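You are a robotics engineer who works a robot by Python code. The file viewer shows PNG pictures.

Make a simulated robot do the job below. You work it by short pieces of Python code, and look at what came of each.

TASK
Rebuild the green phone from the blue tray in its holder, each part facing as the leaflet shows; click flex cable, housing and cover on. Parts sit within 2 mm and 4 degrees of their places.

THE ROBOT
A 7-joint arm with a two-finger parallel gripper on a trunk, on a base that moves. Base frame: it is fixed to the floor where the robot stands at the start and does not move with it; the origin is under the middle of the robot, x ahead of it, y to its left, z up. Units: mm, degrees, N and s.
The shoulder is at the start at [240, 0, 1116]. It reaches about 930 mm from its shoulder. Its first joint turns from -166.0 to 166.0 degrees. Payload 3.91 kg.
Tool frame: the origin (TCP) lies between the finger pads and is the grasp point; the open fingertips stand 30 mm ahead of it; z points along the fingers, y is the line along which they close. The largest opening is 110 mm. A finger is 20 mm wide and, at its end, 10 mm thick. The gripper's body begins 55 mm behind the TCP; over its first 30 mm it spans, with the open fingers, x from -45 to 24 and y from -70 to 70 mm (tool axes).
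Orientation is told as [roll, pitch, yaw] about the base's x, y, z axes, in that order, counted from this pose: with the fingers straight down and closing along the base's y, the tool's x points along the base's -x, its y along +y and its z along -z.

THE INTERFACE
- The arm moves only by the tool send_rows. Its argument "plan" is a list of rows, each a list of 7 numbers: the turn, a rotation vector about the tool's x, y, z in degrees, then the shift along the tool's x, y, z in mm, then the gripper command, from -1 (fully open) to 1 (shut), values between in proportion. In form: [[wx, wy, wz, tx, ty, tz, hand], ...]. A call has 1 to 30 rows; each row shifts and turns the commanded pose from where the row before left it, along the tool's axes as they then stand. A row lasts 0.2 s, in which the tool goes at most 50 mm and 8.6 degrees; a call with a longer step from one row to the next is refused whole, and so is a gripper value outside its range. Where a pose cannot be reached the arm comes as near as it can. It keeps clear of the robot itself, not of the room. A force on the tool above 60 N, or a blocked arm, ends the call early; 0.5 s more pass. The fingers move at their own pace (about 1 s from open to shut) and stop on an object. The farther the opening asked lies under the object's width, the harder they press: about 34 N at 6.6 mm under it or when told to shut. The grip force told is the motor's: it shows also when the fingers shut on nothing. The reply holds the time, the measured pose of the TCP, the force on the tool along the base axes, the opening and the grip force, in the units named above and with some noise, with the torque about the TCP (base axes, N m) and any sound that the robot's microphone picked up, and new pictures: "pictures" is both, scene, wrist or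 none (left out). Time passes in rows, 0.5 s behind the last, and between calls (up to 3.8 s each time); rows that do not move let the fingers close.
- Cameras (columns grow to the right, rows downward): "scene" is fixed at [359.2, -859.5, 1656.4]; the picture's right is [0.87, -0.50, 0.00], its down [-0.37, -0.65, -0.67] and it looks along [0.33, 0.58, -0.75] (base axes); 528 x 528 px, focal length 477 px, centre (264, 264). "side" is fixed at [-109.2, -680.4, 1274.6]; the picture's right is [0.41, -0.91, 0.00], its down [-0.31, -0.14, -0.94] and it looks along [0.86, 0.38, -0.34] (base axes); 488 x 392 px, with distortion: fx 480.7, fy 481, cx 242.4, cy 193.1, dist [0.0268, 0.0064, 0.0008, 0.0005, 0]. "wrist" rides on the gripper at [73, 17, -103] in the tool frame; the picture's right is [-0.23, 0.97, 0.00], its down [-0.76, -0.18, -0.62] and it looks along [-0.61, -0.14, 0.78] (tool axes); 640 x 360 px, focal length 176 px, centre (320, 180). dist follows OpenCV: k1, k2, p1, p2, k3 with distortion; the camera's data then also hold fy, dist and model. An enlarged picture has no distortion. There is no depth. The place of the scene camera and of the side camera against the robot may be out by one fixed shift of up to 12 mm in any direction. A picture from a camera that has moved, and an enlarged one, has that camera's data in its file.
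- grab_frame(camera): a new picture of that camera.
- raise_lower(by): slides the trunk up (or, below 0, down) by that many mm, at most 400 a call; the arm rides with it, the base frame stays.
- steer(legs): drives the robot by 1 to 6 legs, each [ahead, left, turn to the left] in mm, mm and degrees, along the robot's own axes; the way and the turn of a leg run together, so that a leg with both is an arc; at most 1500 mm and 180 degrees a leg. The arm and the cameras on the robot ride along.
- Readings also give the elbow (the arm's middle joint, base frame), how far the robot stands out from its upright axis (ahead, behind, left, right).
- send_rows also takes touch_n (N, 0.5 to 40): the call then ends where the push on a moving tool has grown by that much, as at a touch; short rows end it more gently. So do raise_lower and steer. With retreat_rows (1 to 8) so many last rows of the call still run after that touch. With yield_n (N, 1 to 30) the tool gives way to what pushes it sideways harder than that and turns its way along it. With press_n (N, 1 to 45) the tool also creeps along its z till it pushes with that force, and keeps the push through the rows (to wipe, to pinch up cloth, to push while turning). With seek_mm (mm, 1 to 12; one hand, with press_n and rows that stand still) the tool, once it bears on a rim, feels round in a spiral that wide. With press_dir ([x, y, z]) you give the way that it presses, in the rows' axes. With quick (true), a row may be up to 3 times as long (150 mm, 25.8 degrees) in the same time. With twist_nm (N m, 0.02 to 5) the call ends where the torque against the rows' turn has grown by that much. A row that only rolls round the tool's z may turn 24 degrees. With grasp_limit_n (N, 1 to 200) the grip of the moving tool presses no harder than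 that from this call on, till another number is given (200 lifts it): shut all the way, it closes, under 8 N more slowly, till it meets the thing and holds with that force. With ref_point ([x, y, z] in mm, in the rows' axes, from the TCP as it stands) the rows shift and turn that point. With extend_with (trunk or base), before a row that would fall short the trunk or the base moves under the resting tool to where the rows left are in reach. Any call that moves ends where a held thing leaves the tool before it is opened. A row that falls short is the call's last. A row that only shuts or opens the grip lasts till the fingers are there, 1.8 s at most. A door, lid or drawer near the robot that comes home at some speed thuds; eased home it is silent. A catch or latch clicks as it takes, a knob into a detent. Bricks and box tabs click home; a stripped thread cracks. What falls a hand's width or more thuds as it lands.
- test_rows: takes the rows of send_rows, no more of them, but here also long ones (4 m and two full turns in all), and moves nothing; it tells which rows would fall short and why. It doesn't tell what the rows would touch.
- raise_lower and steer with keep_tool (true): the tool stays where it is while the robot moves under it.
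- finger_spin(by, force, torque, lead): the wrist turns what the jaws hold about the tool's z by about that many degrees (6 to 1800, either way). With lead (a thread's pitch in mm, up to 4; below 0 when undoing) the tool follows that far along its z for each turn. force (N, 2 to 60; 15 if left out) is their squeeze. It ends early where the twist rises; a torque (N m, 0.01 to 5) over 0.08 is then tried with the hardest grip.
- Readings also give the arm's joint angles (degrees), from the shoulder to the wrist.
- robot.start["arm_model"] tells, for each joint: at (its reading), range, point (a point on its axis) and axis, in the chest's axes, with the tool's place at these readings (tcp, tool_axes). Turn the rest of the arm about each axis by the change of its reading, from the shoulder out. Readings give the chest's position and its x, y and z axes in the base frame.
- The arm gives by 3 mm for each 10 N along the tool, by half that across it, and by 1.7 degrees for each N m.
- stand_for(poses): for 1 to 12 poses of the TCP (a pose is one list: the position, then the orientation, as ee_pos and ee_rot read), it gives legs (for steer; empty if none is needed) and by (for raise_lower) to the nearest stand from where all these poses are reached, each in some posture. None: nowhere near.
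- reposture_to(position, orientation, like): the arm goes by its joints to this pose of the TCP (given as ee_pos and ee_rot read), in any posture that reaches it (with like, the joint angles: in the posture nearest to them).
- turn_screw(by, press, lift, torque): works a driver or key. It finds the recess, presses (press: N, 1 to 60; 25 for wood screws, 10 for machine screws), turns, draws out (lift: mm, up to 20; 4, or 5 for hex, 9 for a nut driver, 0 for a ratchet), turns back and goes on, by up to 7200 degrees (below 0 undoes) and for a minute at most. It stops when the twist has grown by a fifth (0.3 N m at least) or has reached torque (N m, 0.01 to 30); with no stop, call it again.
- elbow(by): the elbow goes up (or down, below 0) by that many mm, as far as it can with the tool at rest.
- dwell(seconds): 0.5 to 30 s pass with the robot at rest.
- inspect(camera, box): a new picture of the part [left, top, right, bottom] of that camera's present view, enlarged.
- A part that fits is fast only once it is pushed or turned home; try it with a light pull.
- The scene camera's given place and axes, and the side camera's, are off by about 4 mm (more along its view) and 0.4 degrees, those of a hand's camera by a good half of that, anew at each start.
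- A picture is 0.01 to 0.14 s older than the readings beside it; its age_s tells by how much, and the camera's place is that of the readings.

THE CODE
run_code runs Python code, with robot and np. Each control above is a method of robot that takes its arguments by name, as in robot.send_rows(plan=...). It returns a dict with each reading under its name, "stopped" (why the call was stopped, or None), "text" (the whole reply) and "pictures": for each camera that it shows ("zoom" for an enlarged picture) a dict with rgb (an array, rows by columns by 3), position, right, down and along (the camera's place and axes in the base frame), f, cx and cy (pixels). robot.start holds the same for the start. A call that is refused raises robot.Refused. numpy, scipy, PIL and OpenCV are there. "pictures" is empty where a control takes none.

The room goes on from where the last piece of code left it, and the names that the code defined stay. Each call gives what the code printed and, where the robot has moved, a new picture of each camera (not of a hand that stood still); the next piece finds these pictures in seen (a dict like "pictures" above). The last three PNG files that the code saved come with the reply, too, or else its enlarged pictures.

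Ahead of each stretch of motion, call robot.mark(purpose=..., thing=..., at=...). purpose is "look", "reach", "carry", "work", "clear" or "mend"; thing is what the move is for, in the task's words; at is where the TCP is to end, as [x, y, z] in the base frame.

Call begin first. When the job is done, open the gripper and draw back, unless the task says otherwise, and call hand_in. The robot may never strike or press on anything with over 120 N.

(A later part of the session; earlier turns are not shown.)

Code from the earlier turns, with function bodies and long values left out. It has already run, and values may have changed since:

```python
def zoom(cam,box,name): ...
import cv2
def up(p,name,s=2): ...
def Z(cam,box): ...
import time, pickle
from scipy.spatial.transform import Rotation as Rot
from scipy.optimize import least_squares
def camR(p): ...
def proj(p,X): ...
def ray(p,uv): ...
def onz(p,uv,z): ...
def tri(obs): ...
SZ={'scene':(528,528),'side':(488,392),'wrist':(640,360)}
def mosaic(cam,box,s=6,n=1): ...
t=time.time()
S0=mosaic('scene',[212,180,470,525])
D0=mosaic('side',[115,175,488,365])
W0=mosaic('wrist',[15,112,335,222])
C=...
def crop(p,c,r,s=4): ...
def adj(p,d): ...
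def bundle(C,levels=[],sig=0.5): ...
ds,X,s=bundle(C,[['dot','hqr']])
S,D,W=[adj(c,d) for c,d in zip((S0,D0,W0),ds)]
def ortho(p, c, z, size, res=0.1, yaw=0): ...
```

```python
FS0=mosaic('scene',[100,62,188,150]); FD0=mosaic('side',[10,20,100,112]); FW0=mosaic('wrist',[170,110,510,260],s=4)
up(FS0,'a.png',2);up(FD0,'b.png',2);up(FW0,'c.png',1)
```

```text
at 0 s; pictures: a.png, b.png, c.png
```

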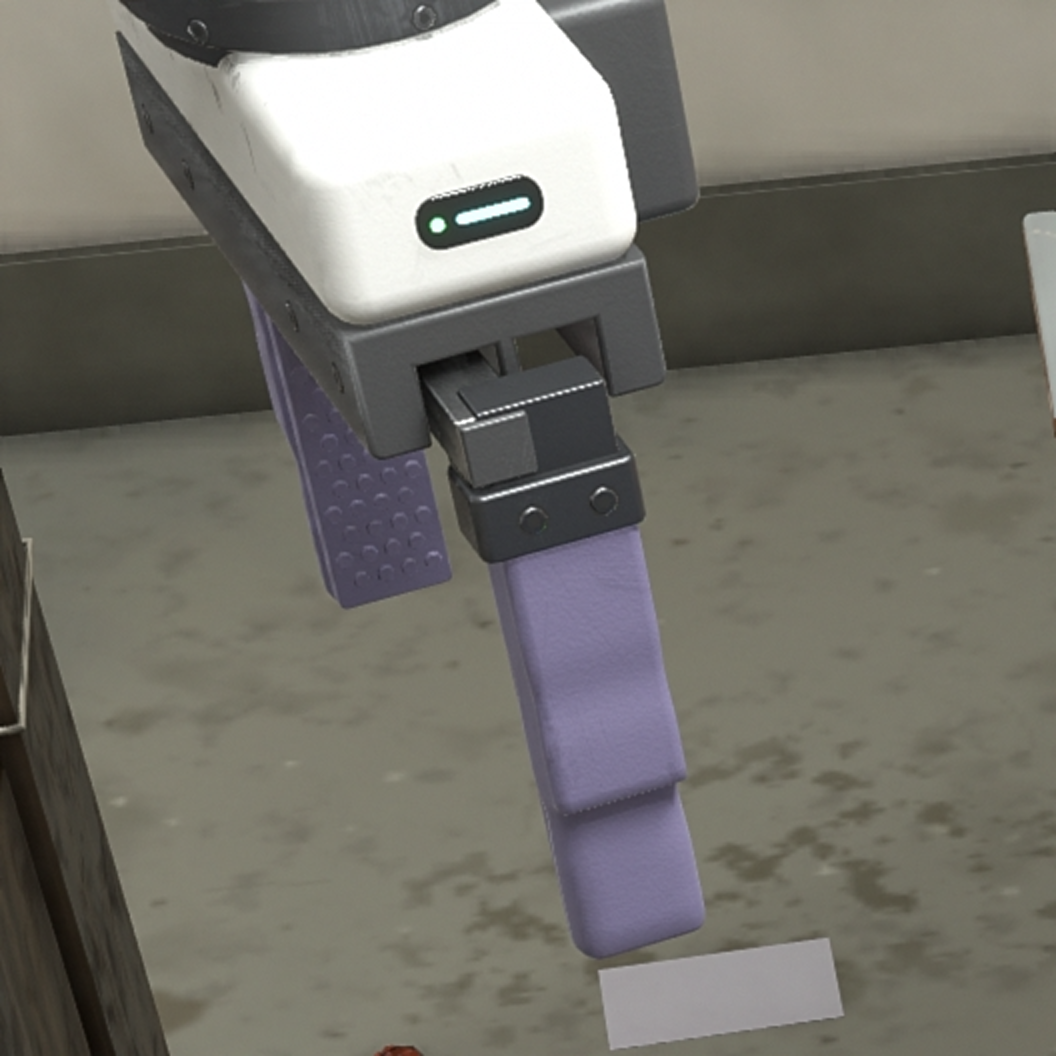

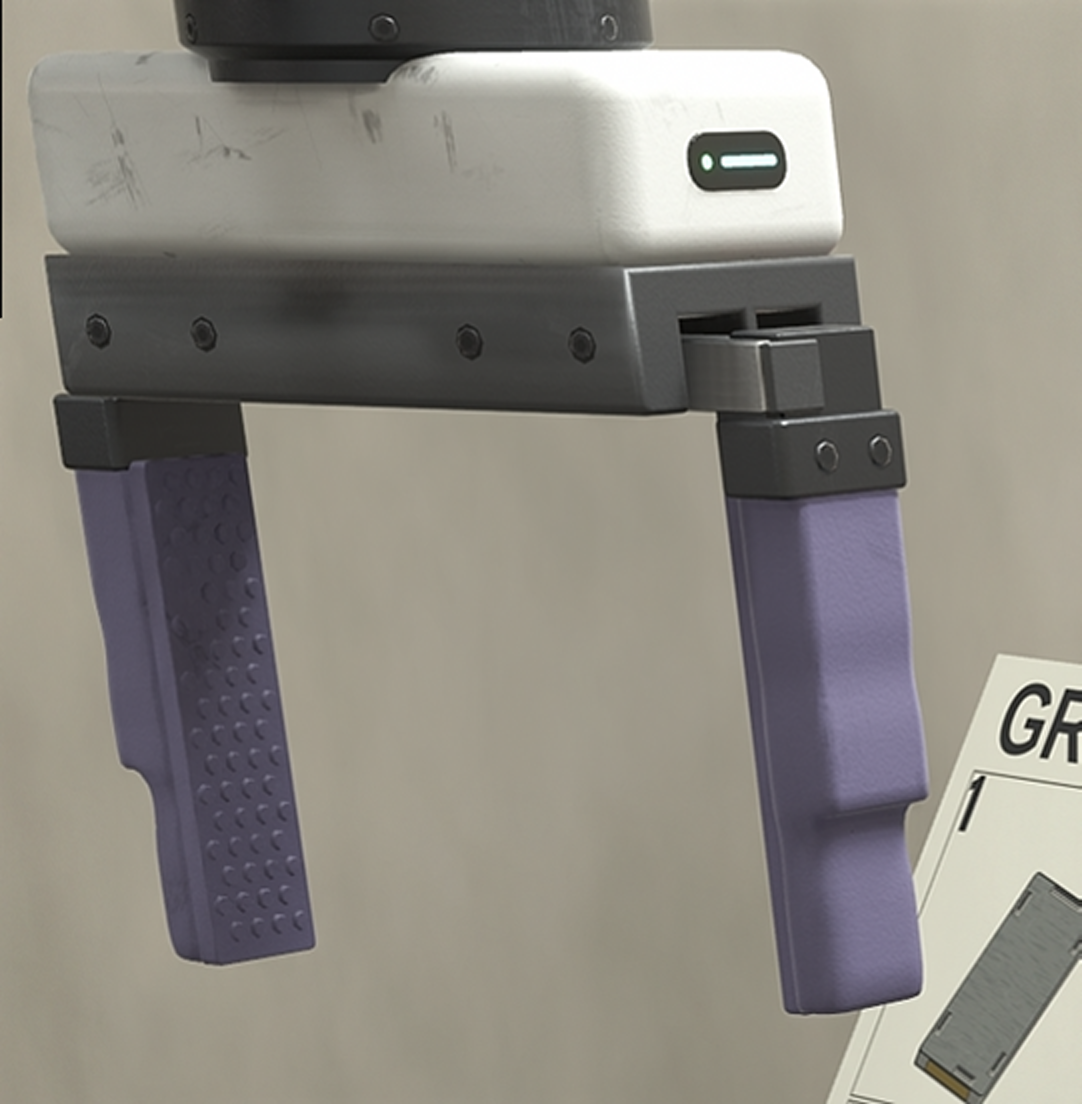

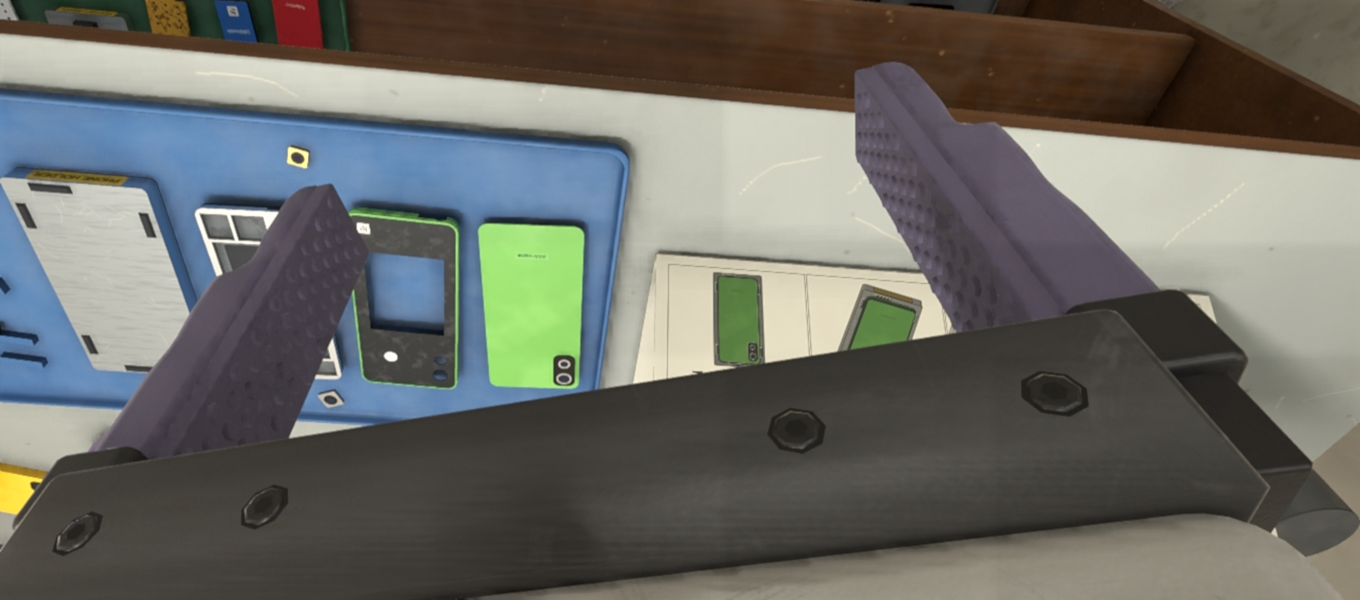

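```python
def gray(im):
    return im.astype(np.float32).mean(2)
def feat(im,s1=1.0,s2=8):
    g=np.log(im.astype(np.float32)+30); return cv2.GaussianBlur(g,(0,0),s1)-cv2.GaussianBlur(g,(0,0),s2)
def match(pa,pb,Xp,half=6,search=3,res=0.1,s1=2.5,s2=14):
    A=feat(ortho(pa,Xp,Xp[2],(2*half+6.001,2*half+6.001),res),s1,s2);m=int(round(3/res));A=A[m:-m,m:-m]
    B=feat(ortho(pb,Xp,Xp[2],(2*(half+search)+6.001,)*2,res),s1,s2)[m:-m,m:-m]
    r=cv2.matchTemplate(B,A,cv2.TM_CCOEFF_NORMED);_,mx,_,(x,y)=cv2.minMaxLoc(r)
    if not(0<x<r.shape[1]-1 and 0<y<r.shape[0]-1): return None,0,None
    dx=x+.5*(r[y,x-1]-r[y,x+1])/(r[y,x-1]-2*r[y,x]+r[y,x+1])-(r.shape[1]-1)/2
    dy=y+.5*(r[y-1,x]-r[y+1,x])/(r[y-1,x]-2*r[y,x]+r[y+1,x])-(r.shape[0]-1)/2
    d=np.array([-dy*res,-dx*res,0]);return proj(pb,Xp+d),mx,d
# extra landmarks chosen in the scene mosaic: (pixel, z guess, half)
L={k:(C[k][0],X[k][2],5) for k in C}
L.update(fsim=((326,530),865,7),fpock=((680,535),862,10),fpock2=((352,575),862,5),logo=((281,224),860,9),mah=((641,1694),855.3,10),
 shield=((389,1070),855,16),h1=((395,805),866,10),h2=((577,798),866,10),h3=((610,712),866,8),h4=((735,722),866,8),h5=((535,890),866,8),h6=((792,815),866,6),h7=((680,800),866,12),h8=((428,862),866,7))
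for it in range(2):
  C2={};Xg={}
  for k,(uv,z,h) in L.items():
    if it: z=X2[k][2] if k in X2 else z
    P=onz(S,uv,z);Xg[k]=P
    a,ma,da=match(S,D,P,h,6 if it==0 else 1.5);b,mb,db=match(S,W,P,h,4 if it==0 else 1.5)
    if it:print(k,round(ma,2),da,round(mb,2),db)
    if ma>.5 or mb>.6:C2[k]=[np.array(uv,float),a if ma>.5 else None,b if mb>.6 else None]
  X2={k:tri([(c,u) for c,u in zip((S,D,W),v) if u is not None])[0] for k,v in C2.items()}
print(X2)
GF={'led':[(437,225),(707,161),None],'hs1':[(533,520),(827,456),None],'hs2':[(603,500),(881,451),None],
'r1':[(147,120),(97,330),(1054,393)],'r2':[(188,175),(203,334),(797,430)],'r3':[(291,317),(468,341),(264,507)],'r4':[(337,378),(581,344),(77,533)],
't++':[(343,608),(219,964),(855,71)],'t-+':[(451,580),(315,948),(857,158)]}
FS,FD,FW=[adj(c,d) for c,d in zip((FS0,FD0,FW0),ds)]
R0=np.diag([-1.,1,-1])
for k,v in GF.items():
    P,e=tri([(c,np.array(u)/s) for c,u,s in zip((FS,FD,FW),v,(2,2,1)) if u is not None]);print(k,(P-robot.start['ee_pos'])@R0,e)
```

```text
dot 0.96 [-0.06  0.06  0.  ] 0.91 [ 0.34 -0.02  0.  ]
gold 0.82 [0.03 0.08 0.  ] 0.83 [0.12 0.02 0.  ]
silv 0.7 [-0.58  0.09  0.  ] 0.79 [ 0.32 -0.19  0.  ]
red 0.7 [-0.09 -0.19  0.  ] 0.52 [ 0.19 -0.33  0.  ]
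simred 0.97 [ 0.02 -0.27  0.  ] 0.87 [ 0.07 -0.09  0.  ]
bqr 0.97 [ 0.05 -0.24  0.  ] 0.85 [ 0.1  -0.08  0.  ]
spk 0.98 [ 0.02 -0.15  0.  ] 0.88 [ 0.14 -0.1   0.  ]
gcon 0.95 [-0.   -0.18  0.  ] 0.62 [ 0.12 -0.09  0.  ]
mcon 0.98 [ 0.19 -0.02  0.  ] 0.87 [0.01 0.02 0.  ]
l1 0.92 [-0.08  0.23  0.  ] 0.89 [0.49 0.11 0.  ]
l2 0.91 [-0.    0.27  0.  ] 0.89 [0.47 0.11 0.  ]
hqr 0.97 [0.06 0.15 0.  ] 0.94 [0.21 0.05 0.  ]
fsim 0.95 [0.02 0.04 0.  ] 0 None
fpock 0.97 [-0.   -0.01  0.  ] 0 None
fpock2 0.5 [ 0.38 -0.07  0.  ] 0.62 [0.11 0.13 0.  ]
logo 0.88 [0.15 0.3  0.  ] 0.88 [0.31 0.15 0.  ]
mah 0.96 [ 0.25 -0.23  0.  ] 0.75 [0.05 0.08 0.  ]
shield 0.7 [0. 0. 0.] 0.48 [0.13 0.07 0.  ]
h1 0.86 [0.2  0.12 0.  ] 0.9 [0.11 0.09 0.  ]
h2 0.94 [-0.09 -0.15  0.  ] 0.79 [ 0.19 -0.13  0.  ]
h3 0.96 [-0.1  -0.13  0.  ] 0.88 [ 0.21 -0.16  0.  ]
h4 0.92 [-0.07 -0.13  0.  ] 0.13 [-0.01 -0.31  0.  ]
h5 0.97 [ 0.18 -0.03  0.  ] 0.87 [0.22 0.   0.  ]
h6 0.91 [-0.18 -0.15  0.  ] 0.8 [ 0.24 -0.23  0.  ]
h7 0.94 [-0.31 -0.18  0.  ] 0.83 [ 0.12 -0.3   0.  ]
h8 0.96 [ 0.14 -0.02  0.  ] 0.94 [0.13 0.02 0.  ]
{'dot': array([ 829.44, -238.45,  864.47]), 'gold': array([ 655.28, -229.57,  854.82]), 'silv': array([ 874.62, -316.27,  855.  ]), 'red': array([ 668.89, -599.5 ,  861.96]), 'simred': array([ 601.91, -591.4 ,  859.6 ]), 'bqr': array([ 617.1 , -645.81,  855.13]), 'spk': array([ 717.21, -673.93,  855.06]), 'gcon': array([ 666.6 , -649.21,  853.98]), 'mcon': array([ 583.82, -452.28,  854.09]), 'l1': array([ 888.26, -112.35,  861.31]), 'l2': array([ 871.86, -107.99,  861.3 ]), 'hqr': array([ 710.66, -206.43,  864.4 ]), 'fsim': array([ 694.86, -258.87,  865.28]), 'fpock': array([ 807.53, -321.73,  860.92]), 'fpock2': array([ 694.2 , -279.23,  861.27]), 'logo': array([ 762.91, -102.4 ,  859.62]), 'mah':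 array([ 566.35, -657.44,  855.27]), 'shield': array([ 604.79, -457.49,  854.49]), 'h1': array([ 654.51, -376.69,  865.27]), 'h2': array([ 709.  , -404.53,  865.17]), 'h3': array([ 738.62, -379.64,  865.18]), 'h4': array([ 773.37, -404.44,  865.1 ]), 'h5': array([ 677.02, -428.71,  865.19]), 'h6': array([ 767.44, -445.91,  865.19]), 'h7': array([ 738.39, -422.39,  865.26]), 'h8': array([ 652.27, -401.95,  865.24])}
led [  5.79 -62.24 -86.01] [0.13 0.13]
hs1 [  4.57 -76.71 -46.43] [0.08 0.08]
hs2 [ -6.36 -76.77 -46.47] [0.01 0.01]
r1 [ 21.91  41.73 -61.85] [0.74 0.35 0.49]
r2 [ 21.78  21.09 -61.73] [0.64 0.31 0.42]
r3 [ 22.02 -29.69 -61.8 ] [0.61 0.26 0.43]
r4 [ 22.02 -50.55 -61.79] [0.51 0.27 0.33]
t++ [ 7.9  51.96 32.7 ] [0.33 0.29 0.24]
t-+ [-11.63  52.25  32.99] [0.69 0.22 0.52]
at 0 s; pictures: none, as the robot has not moved
```

```python
from scipy.sparse import lil_matrix
def Rof(rpy): return Rot.from_euler('xyz',rpy,degrees=True).as_matrix()@R0
def rpyof(R): return Rot.from_matrix(R@R0).as_euler('xyz',degrees=True)
def rv(d): return Rot.from_rotvec(np.radians(d)).as_matrix()
st=robot.start
HEp0=(W0['position']-st['ee_pos'])@Rof(st['ee_rot']); HER0=camR(W0)@Rof(st['ee_rot'])
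print(HEp0,HER0)
def nrm(p,uv): return np.array([(uv[0]-p['cx'])/p['f'],(uv[1]-p['cy'])/p['f']])
ST=[dict(pos=np.array(st['ee_pos']),R=Rof(st['ee_rot']),open=st['opening'])]
OBS=[] # (cam, station, name, normalized xy, sigma_rad)
for k,v in C2.items():
    for cam,m,u in zip('SDW',(S0,D0,W0),v):
        if u is not None: OBS.append((cam,0,k,nrm(m,u),(0.8 if k in('silv','red','gold','shield','fpock2','gcon') else 0.3)/m['f']))
GF['t+-']=[None,None,(331,184)];GF['t--']=[None,None,(369,251)]
for k,v in GF.items():
    for cam,m,u,s_ in zip('SDW',(FS0,FD0,FW0),v,(2,2,1)):
        if u is not None: OBS.append((cam,0,'T'+k,nrm(m,np.array(u)/s_),(1.0 if k[0]!='t' else 1.5)/m['f']))
LM={k:v.copy() for k,v in X2.items()}
LM.update({'Tled':np.array([8,-59,-88.]),'Ths1':np.array([5.5,-73,-48]),'Ths2':np.array([-5.5,-73,-48]),'Tr1':np.array([24,46,-64.]),'Tr2':np.array([24,25,-64.]),'Tr3':np.array([24,-25,-64.]),'Tr4':np.array([24,-46,-64.]),
 'Tt++':np.array([10,55,30.]),'Tt-+':np.array([-10,55,30.]),'Tt+-':np.array([10,-55,30.]),'Tt--':np.array([-10,-55,30.])})
LEV=[['h%d'%i for i in range(1,9)],['dot','hqr'],['bqr','mah']]
EXTRA=[]
CAL={'x':np.zeros(21),'st':{}}
def gb(sp=0.3,sr=0.06,verbose=True):
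    keys=[k for k in LM if any(o[2]==k for o in OBS)];ki={k:i for i,k in enumerate(keys)};ns=len(ST)
    oc=np.array(['SDW'.index(o[0]) for o in OBS]);os_=np.array([o[1] for o in OBS]);ok=np.array([ki[o[2]] for o in OBS])
    ot=np.array([o[2][0]=='T' for o in OBS]);ou=np.array([o[3] for o in OBS]);sg=np.array([o[4] for o in OBS])
    SP=np.array([s['pos'] for s in ST]);SR=np.array([s['R'] for s in ST]);RS,RD=camR(S0),camR(D0)
    def res(x,full=False):
        sx=x[21:21+6*ns].reshape(-1,6);P=x[21+6*ns:].reshape(-1,3)
        tp=SP+sx[:,:3];tR=rv(sx[:,3:])@SR
        Xw=P[ok].copy();Xw[ot]=np.einsum('nij,nj->ni',tR[os_[ot]],Xw[ot])+tp[os_[ot]]
        q=np.zeros_like(Xw)
        m=oc==0;q[m]=(Xw[m]-S0['position']-x[:3]-x[18:21])@(RS@rv(x[3:6]).T).T
        m=oc==1;q[m]=(Xw[m]-D0['position']-x[6:9]-x[18:21])@(RD@rv(x[9:12]).T).T
        m=oc==2;q[m]=(np.einsum('nji,nj->ni',tR[os_[m]],Xw[m]-tp[os_[m]])-HEp0-x[12:15])@(HER0@rv(x[15:18]).T).T
        e=(q[:,:2]/q[:,2:]-ou)/sg[:,None]
        if full:return e
        g=lambda k:P[ki[k]]
        r=[e.ravel(),x[0:3]/3,x[3:6]/.3,x[6:9]/3,x[9:12]/.3,x[12:15]/2,x[15:18]/.2,x[18:21]/6,(sx[:,:3]/sp).ravel(),(sx[:,3:]/sr).ravel()]
        for Lv in LEV:
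            z=np.array([g(k)[2] for k in Lv]);r.append((z-z.mean())/.05)
        T=np.array([g(k) for k in('Tt++','Tt-+','Tt+-','Tt--')])
        r+=[(T.mean(0)-[0,0,30])/[.05,.05,.2],((T-[[9.8,55,30],[-9.8,55,30],[9.8,-55,30],[-9.8,-55,30]])/.25).ravel()]
        r+=[(g('Tr1')-g('Tr4')*[1,-1,1])/.05,(g('Tr2')-g('Tr3')*[1,-1,1])/.05,(g('Ths1')-g('Ths2')*[-1,1,1])/.1]
        for f in EXTRA:r.append(np.atleast_1d(f(g,tp,tR)))
        return np.concatenate(r)
    x0=np.r_[CAL['x'],np.ravel([CAL['st'].get(i,np.zeros(6)) for i in range(ns)]),np.ravel([LM[k] for k in keys])]
    s=least_squares(res,x0,loss='soft_l1',f_scale=2,x_scale='jac',max_nfev=60);x=s.x
    CAL['x']=x[:21]
    for i in range(ns):CAL['st'][i]=x[21+6*i:27+6*i]
    for k in keys:LM[k]=x[21+6*ns:].reshape(-1,3)[ki[k]]
    if verbose:
        cov=np.linalg.pinv(s.jac.T@s.jac);sd=np.sqrt(np.diag(cov));e=res(x,True)
        print('cost',s.cost,len(OBS),'rms',[round(float(np.sqrt((e[oc==i]**2).mean())),2) for i in range(3)]);print(x[:18].reshape(3,6),x[18:21]);print('sd HE',sd[12:18],'sd h2',sd[21+6*ns:].reshape(-1,3)[ki['h2']],LM['h2'])
        print('stations',np.array([CAL['st'][i] for i in range(ns)])[-8:])
        print('outl',[(OBS[i][:3],np.round(e[i],1).tolist()) for i in np.where(np.abs(e).max(1)>4)[0]][:10])
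def fix(m):
    x=CAL['x'];i={'scene':0,'side':6}[m['cam']];d=x[i:i+6].copy();d[:3]+=x[18:21];return adj(m,d)
def wcam(m,pos,R):
    x=CAL['x'];q=dict(m);Rc=HER0@rv(x[15:18]).T@R.T
    q.update(position=pos+R@(HEp0+x[12:15]),right=Rc[0],down=Rc[1],along=Rc[2]);return q
def stpose(i):
    d=CAL['st'].get(i,np.zeros(6));return ST[i]['pos']+d[:3],rv(d[3:])@ST[i]['R']
gb()
S,D,W=fix(S0),fix(D0),wcam(W0,*stpose(0))
for k in LM:print(k,LM[k],end='; ')
```

```text
[  72.4   16.  -101. ] [[-0.23  0.97 -0.  ]
 [-0.76 -0.18 -0.62]
 [-0.61 -0.14  0.78]]
cost 16.761444422229903 99 rms [0.25, 0.31, 0.31]
[[ 0.03  2.1  -2.61  0.17  0.41  0.38]
 [ 0.31  0.33  0.67  0.05  0.01 -0.03]
 [ 0.39  3.51 -0.6   0.14 -0.06 -0.02]] [ 1.36 14.52 -8.45]
sd HE [0.3  0.14 0.44 0.06 0.07 0.08] sd h2 [0.96 1.57 1.22] [ 706.07 -395.82  870.87]
stations [[-0.   -0.02  0.02 -0.   -0.   -0.01]]
outl []
dot [ 824.86 -231.65  870.21]; gold [ 652.75 -222.93  860.64]; silv [ 869.6  -308.53  860.89]; red [ 666.79 -588.6   867.58]; simred [ 600.47 -580.64  865.26]; bqr [ 615.52 -634.45  860.9 ]; spk [ 714.51 -662.2   860.89]; gcon [ 664.46 -637.78  859.77]; mcon [ 582.42 -443.09  859.82]; l1 [ 882.7  -107.11  867.22]; l2 [ 866.49 -102.81  867.21]; hqr [ 707.41 -200.07  870.19]; fsim [ 692.   -251.82  870.95]; fpock [ 803.34 -314.    866.81]; fpock2 [ 691.28 -272.01  867.04]; logo [758.87 -97.31 865.51]; mah [ 565.4  -645.99  860.94]; shield [ 603.22 -448.17  860.13]; h1 [ 652.21 -368.32  870.89]; h2 [ 706.07 -395.82  870.87]; h3 [ 735.31 -371.21  870.88]; h4 [ 769.72 -395.73  870.88]; h5 [ 674.49 -419.74  870.87]; h6 [ 763.88 -436.7   870.88]; h7 [ 735.17 -413.45  870.89]; h8 [ 650.02 -393.29  870.88]; Tled [  6.54 -56.29 -86.97]; Ths1 [  5.43 -70.8  -47.85]; Ths2 [ -5.43 -70.8  -47.85]; Tr1 [ 23.2   45.35 -63.1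 ]; Tr2 [ 23.18  24.93 -63.11]; Tr3 [ 23.18 -24.93 -63.11]; Tr4 [ 23.21 -45.36 -63.09]; Tt++ [ 9.69 55.05 29.98]; Tt-+ [-9.75 55.18 30.06]; Tt+- [  9.7  -55.12  29.9 ]; Tt-- [ -9.63 -55.1   30.06];
at 0 s; pictures: none, as the robot has not moved
```

```python
import inspect as _i
GAPSIG=[1.0]
def gb(sp=0.3,sr=0.06,verbose=True):
    keys=[k for k in LM if any(o[2]==k for o in OBS)];ki={k:i for i,k in enumerate(keys)};ns=len(ST)
    oc=np.array(['SDW'.index(o[0]) for o in OBS]);os_=np.array([o[1] for o in OBS]);ok=np.array([ki[o[2]] for o in OBS])
    ot=np.array([o[2][0]=='T' for o in OBS]);ou=np.array([o[3] for o in OBS]);sg=np.array([o[4] for o in OBS])
    SP=np.array([s['pos'] for s in ST]);SR=np.array([s['R'] for s in ST]);RS,RD=camR(S0),camR(D0)
    def res(x,full=False):
        sx=x[21:21+6*ns].reshape(-1,6);P=x[21+6*ns:].reshape(-1,3)
        tp=SP+sx[:,:3];tR=rv(sx[:,3:])@SR
        Xw=P[ok].copy();Xw[ot]=np.einsum('nij,nj->ni',tR[os_[ot]],Xw[ot])+tp[os_[ot]]
        q=np.zeros_like(Xw)
        m=oc==0;q[m]=(Xw[m]-S0['position']-x[:3]-x[18:21])@(RS@rv(x[3:6]).T).T
        m=oc==1;q[m]=(Xw[m]-D0['position']-x[6:9]-x[18:21])@(RD@rv(x[9:12]).T).T
        m=oc==2;q[m]=(np.einsum('nji,nj->ni',tR[os_[m]],Xw[m]-tp[os_[m]])-HEp0-x[12:15])@(HER0@rv(x[15:18]).T).T
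        e=(q[:,:2]/q[:,2:]-ou)/sg[:,None]
        if full:return e
        g=lambda k:P[ki[k]]
        r=[e.ravel(),x[0:3]/3,x[3:6]/.3,x[6:9]/3,x[9:12]/.3,x[12:15]/2,x[15:18]/.2,x[18:21]/6,(sx[:,:3]/sp).ravel(),(sx[:,3:]/sr).ravel()]
        for Lv in LEV:
            z=np.array([g(k)[2] for k in Lv]);r.append((z-z.mean())/.05)
        T=np.array([g(k) for k in('Tt++','Tt-+','Tt+-','Tt--')])*[[1,1,1],[-1,1,1],[1,-1,1],[-1,-1,1]]
        r+=[(T.mean(0)-[9.8,55.3,30])/[.3,GAPSIG[0],.3],((T-T.mean(0))/.12).ravel()]
        r+=[(g('Tr1')-g('Tr4')*[1,-1,1])/.05,(g('Tr2')-g('Tr3')*[1,-1,1])/.05,(g('Ths1')-g('Ths2')*[-1,1,1])/.1]
        for f in EXTRA:r.append(np.atleast_1d(f(g,tp,tR)))
        return np.concatenate(r)
    x0=np.r_[CAL['x'],np.ravel([CAL['st'].get(i,np.zeros(6)) for i in range(ns)]),np.ravel([LM[k] for k in keys])]
    s=least_squares(res,x0,loss='soft_l1',f_scale=2,x_scale='jac',max_nfev=60);x=s.x
    CAL['x']=x[:21]
    for i in range(ns):CAL['st'][i]=x[21+6*i:27+6*i]
    for k in keys:LM[k]=x[21+6*ns:].reshape(-1,3)[ki[k]]
    if verbose:
        cov=np.linalg.pinv(s.jac.T@s.jac);sd=np.sqrt(np.diag(cov));e=res(x,True)
        print('cost',s.cost,len(OBS),'rms',[round(float(np.sqrt((e[oc==i]**2).mean())),2) for i in range(3)]);print(x[:18].reshape(3,6),x[18:21]);print('sd HE',sd[12:18],'sd h2',sd[21+6*ns:].reshape(-1,3)[ki['h2']],LM['h2'],'tip',LM['Tt++'])
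        print('stations',np.array([CAL['st'][i] for i in range(ns)])[-8:])
        print('outl',[(OBS[i][:3],np.round(e[i],1).tolist()) for i in np.where(np.abs(e).max(1)>4)[0]][:10])
gb()
S,D,W=fix(S0),fix(D0),wcam(W0,*stpose(0))
def grid(im,res,step=10,col=(255,0,0)):
    im=im.copy();h,w=im.shape[:2];ov=im.copy()
    for k in range(-40,41):
        x=int(round(w/2-.5-k*step/res));y=int(round(h/2-.5-k*step/res))
        if 0<=x<w:cv2.line(ov,(x,0),(x,h),col,1)
        if 0<=y<h:cv2.line(ov,(0,y),(w,y),col,1)
    im=cv2.addWeighted(ov,.35,im,.65,0)
    for k in range(-40,41):
        x=int(round(w/2-.5-k*step/res));y=int(round(h/2-.5-k*step/res))
        if 0<=x<w:cv2.putText(im,str(k*step),(x+2,12),0,.45,(255,255,0),1)
        if 0<=y<h:cv2.putText(im,str(k*step),(2,y-2),0,.45,(255,255,0),1)
    return im
zh=LM['h2'][2];zf=LM['fsim'][2]
ch=onz(S,(603,788),zh);cf=onz(S,(531,540),zf);print(ch,cf)
up(np.hstack([grid(ortho(S,cf,zf,(90,190),.125,-17),.125),grid(ortho(S,ch,zh,(105,190),.125,-19),.125)]),'a.png',1)
print(robot.stand_for(poses=[[714,-662,885,0,0,-19],[810,-130,890,0,0,-17],[590,-655,885,0,0,160],[870,-308,885,0,0,0]])['text'])
```

```text
cost 13.464335130198611 99 rms [0.24, 0.28, 0.27]
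[[ 1.53  1.14 -0.85  0.19  0.41  0.4 ]
 [-1.93  0.63 -0.51  0.05  0.01 -0.  ]
 [ 1.14  3.65 -1.93  0.13 -0.06 -0.05]] [-1.43  8.64 -6.1 ]
sd HE [0.44 0.16 0.76 0.05 0.07 0.08] sd h2 [1.08 2.   1.47] [ 707.35 -398.82  868.96] tip [ 9.65 55.84 30.02]
stations [[ 0.   -0.02  0.01 -0.   -0.01 -0.01]]
outl []
[ 717.16 -399.64  868.96] [ 755.01 -294.49  869.04]
legs: [[150.0, -225.0, 0.0]]
by: 0.0
at 0 s; pictures: scene, wrist, side, a.png
```

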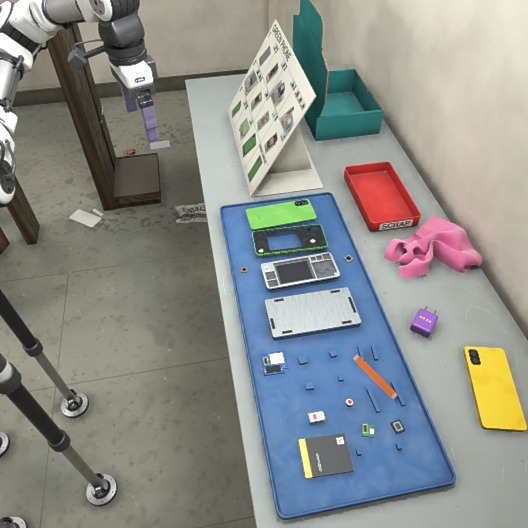

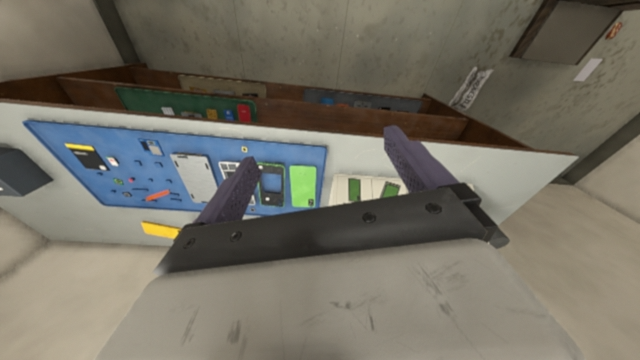

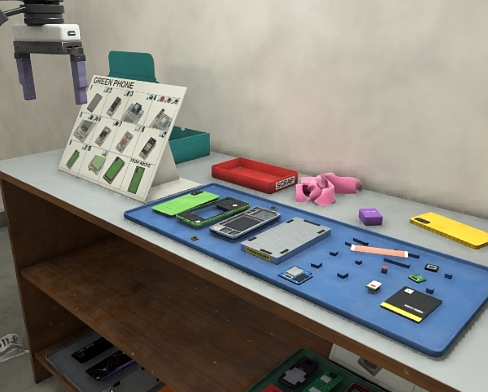

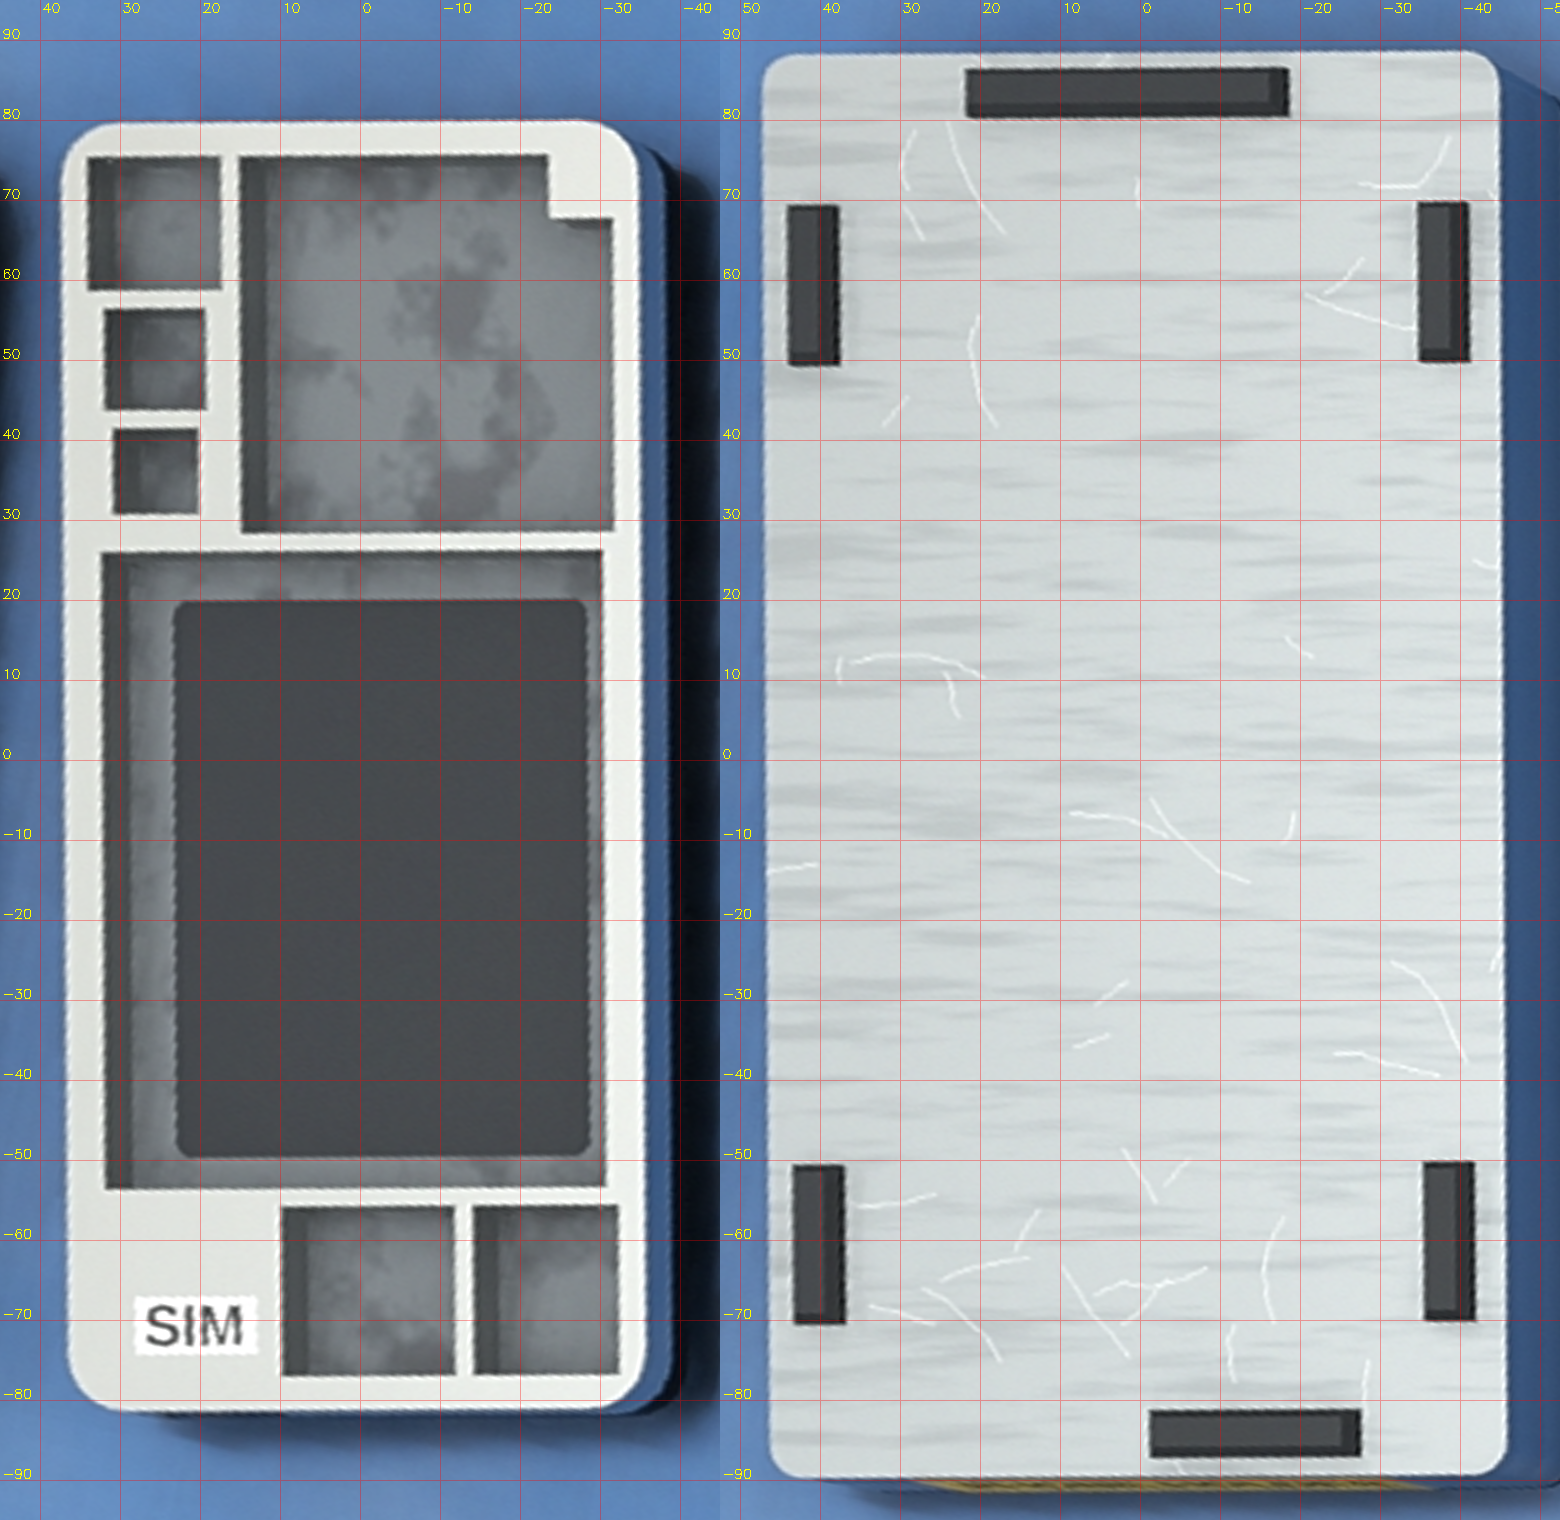

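```python
items=[('gold',LM['gold'],LM['gold'][2]-.3,-30),('silv',LM['silv'],LM['silv'][2]-.4,3),('red',LM['red'],LM['red'][2],-19),('spk',LM['spk'],LM['spk'][2],-13),('grn',onz(S,(937,1502),LM['gcon'][2]),LM['gcon'][2]-.2,-33),('sim',onz(S,(628,1420),LM['simred'][2]),LM['simred'][2],-20)]
rows=[]
for cam in(S,D,W):
    rows.append(np.hstack([grid(ortho(cam,c,z,(30,40),.1,y),.1,5) for n,c,z,y in items]))
up(np.vstack(rows),'a.png',1)
cb=onz(S,(376,1098),LM['mcon'][2]-.2);cbat=onz(S,(686,1652),LM['bqr'][2])
up(np.vstack([np.hstack([grid(ortho(cam,cb,LM['mcon'][2]-.2,(60,95),.125,-20),.125,5),grid(ortho(cam,cbat,LM['bqr'][2],(75,95),.125,-21),.125,5)]) for cam in (S,D)]),'b.png',1)
up(np.vstack([np.hstack([crop(D0,c,(65,45),4)['rgb'] for c in cs]) for cs in([(477,380),(948,200),(1612,568)],[(1893,555),(1808,618),(1547,665)],[(610,335),(400,258),(1100,630)])]),'c.png',1)
```

```text
at 0 s; pictures: a.png, b.png, c.png
```

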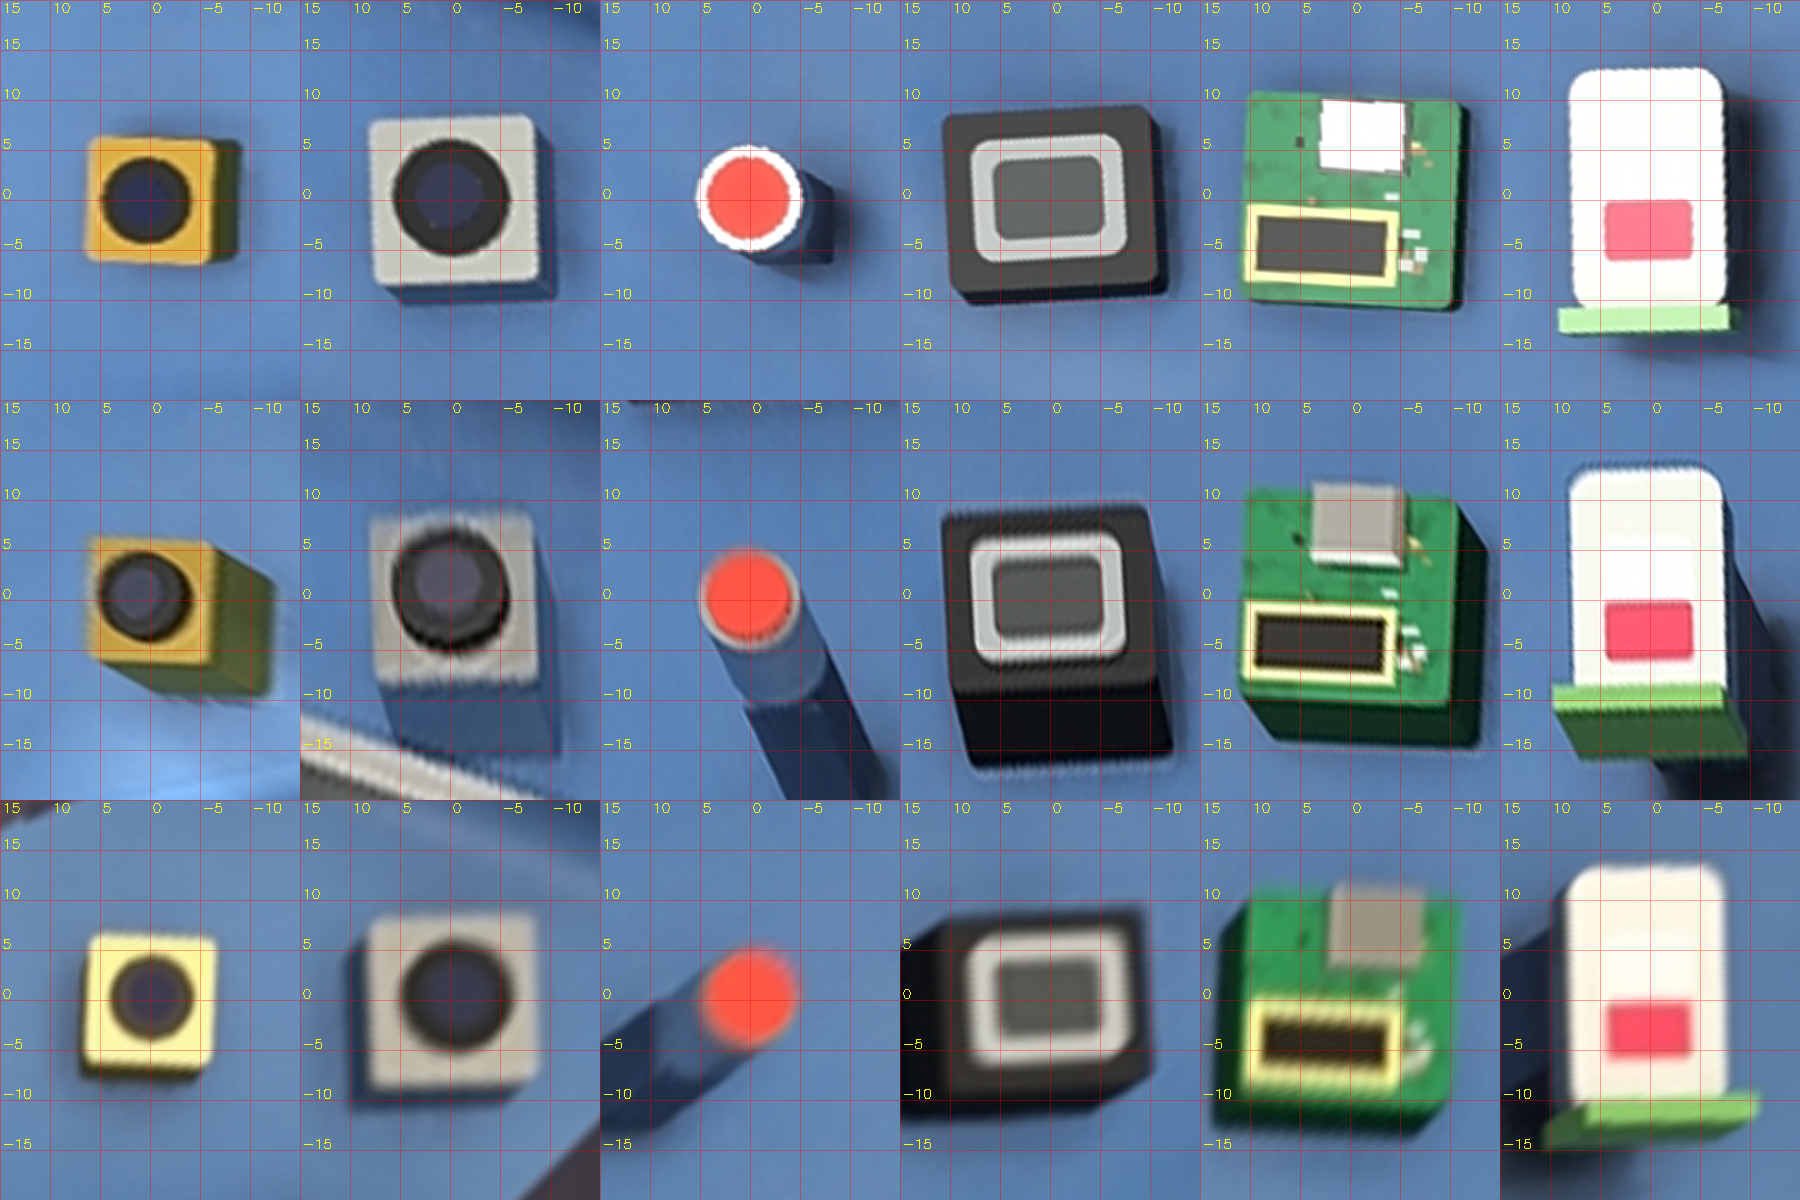

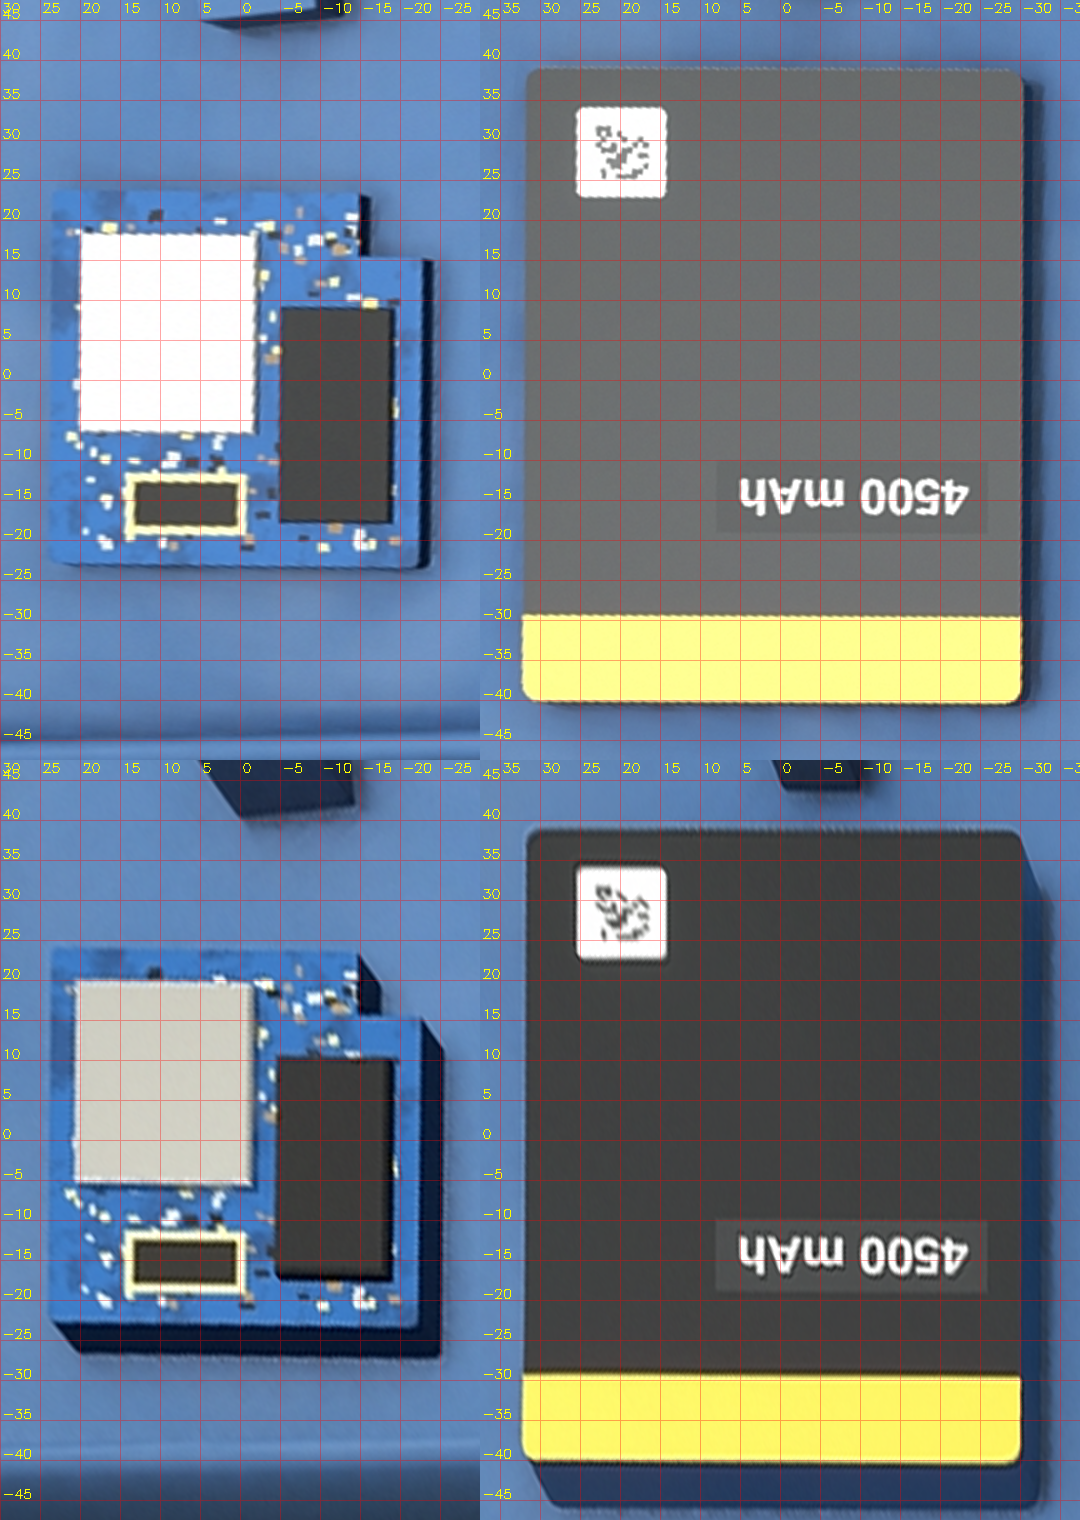

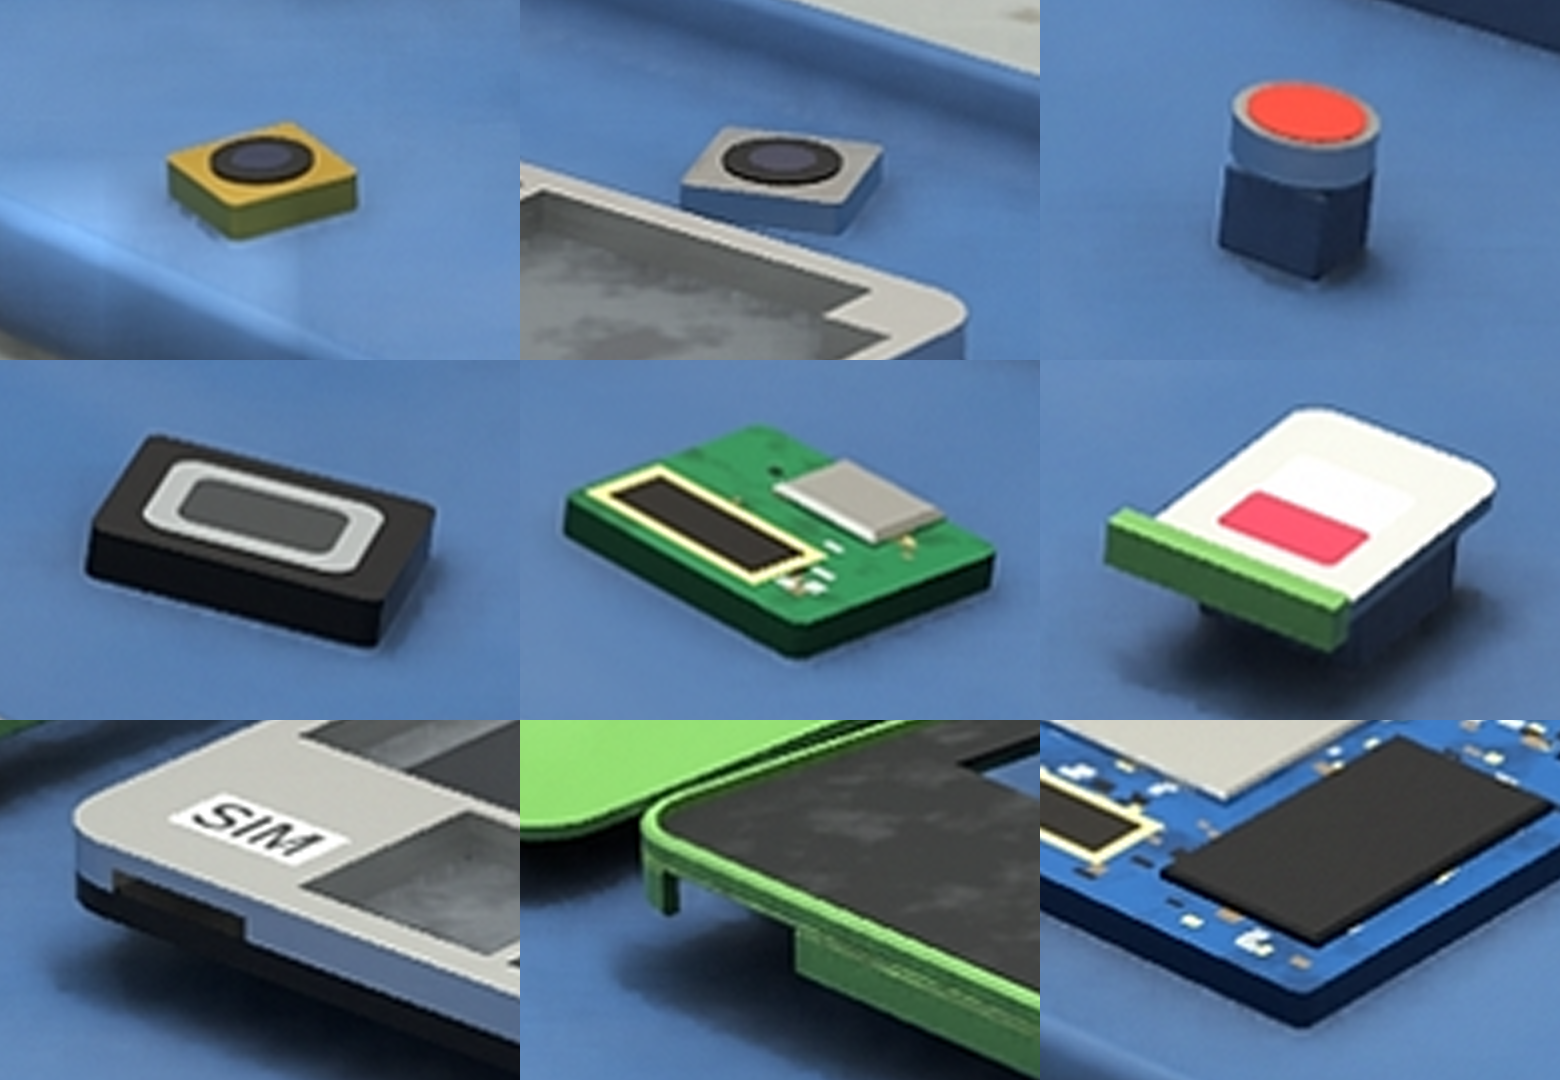

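```python
robot.mark(purpose='reach',thing='phone frame on the blue tray',at=[564,-343,1160])
r=robot.steer(legs=[[66,-154,-19]]);print(r['text'])
g=robot.grab_frame(camera='wrist');print(g['text'],{k:v for k,v in g['pictures']['wrist'].items() if k!='rgb'})
w=g['pictures']['wrist'];print((w['position']-r['ee_pos'])@Rof(r['ee_rot']))
```

```text
time: 2.1
ee_pos: [565.5, -342.7, 1159.4]
ee_rot: [0.0, 0.0, -18.7]
ft_force: [-0.4, 0.2, 0.1]
wrist_torque: [0.01, 0.01, -0.02]
opening: 109.6
gripper_force: 0.1
joint angles: [-65.6, 105.3, 54.6, 123.9, 56.0, 108.5, 111.2]
elbow: [523.3, -5.4, 1230.2]
trunk travel left (down, up): [-631.0, 51.0]
robot x, y, heading: [43.2, -159.7, -18.8]
stands out: [602.0, 340.0, 365.0, 340.0]
chest position: [172.4, -206.8, 1116.8]
chest axes: [[0.9471, -0.321, -0.0001], [0.321, 0.9471, 0.0004], [-0.0001, -0.0004, 1.0]]
taken {'position': array([ 501.1, -302.6, 1262.5]), 'right': array([ 0.53,  0.85, -0.  ]), 'down': array([ 0.66, -0.41,  0.62]), 'along': array([ 0.53, -0.33, -0.78]), 'f': 175.6, 'cx': 320.0, 'cy': 180.0, 'age_s': 0.021}
[  73.86   17.34 -103.1 ]
at 2 s; pictures: scene, wrist, side
```

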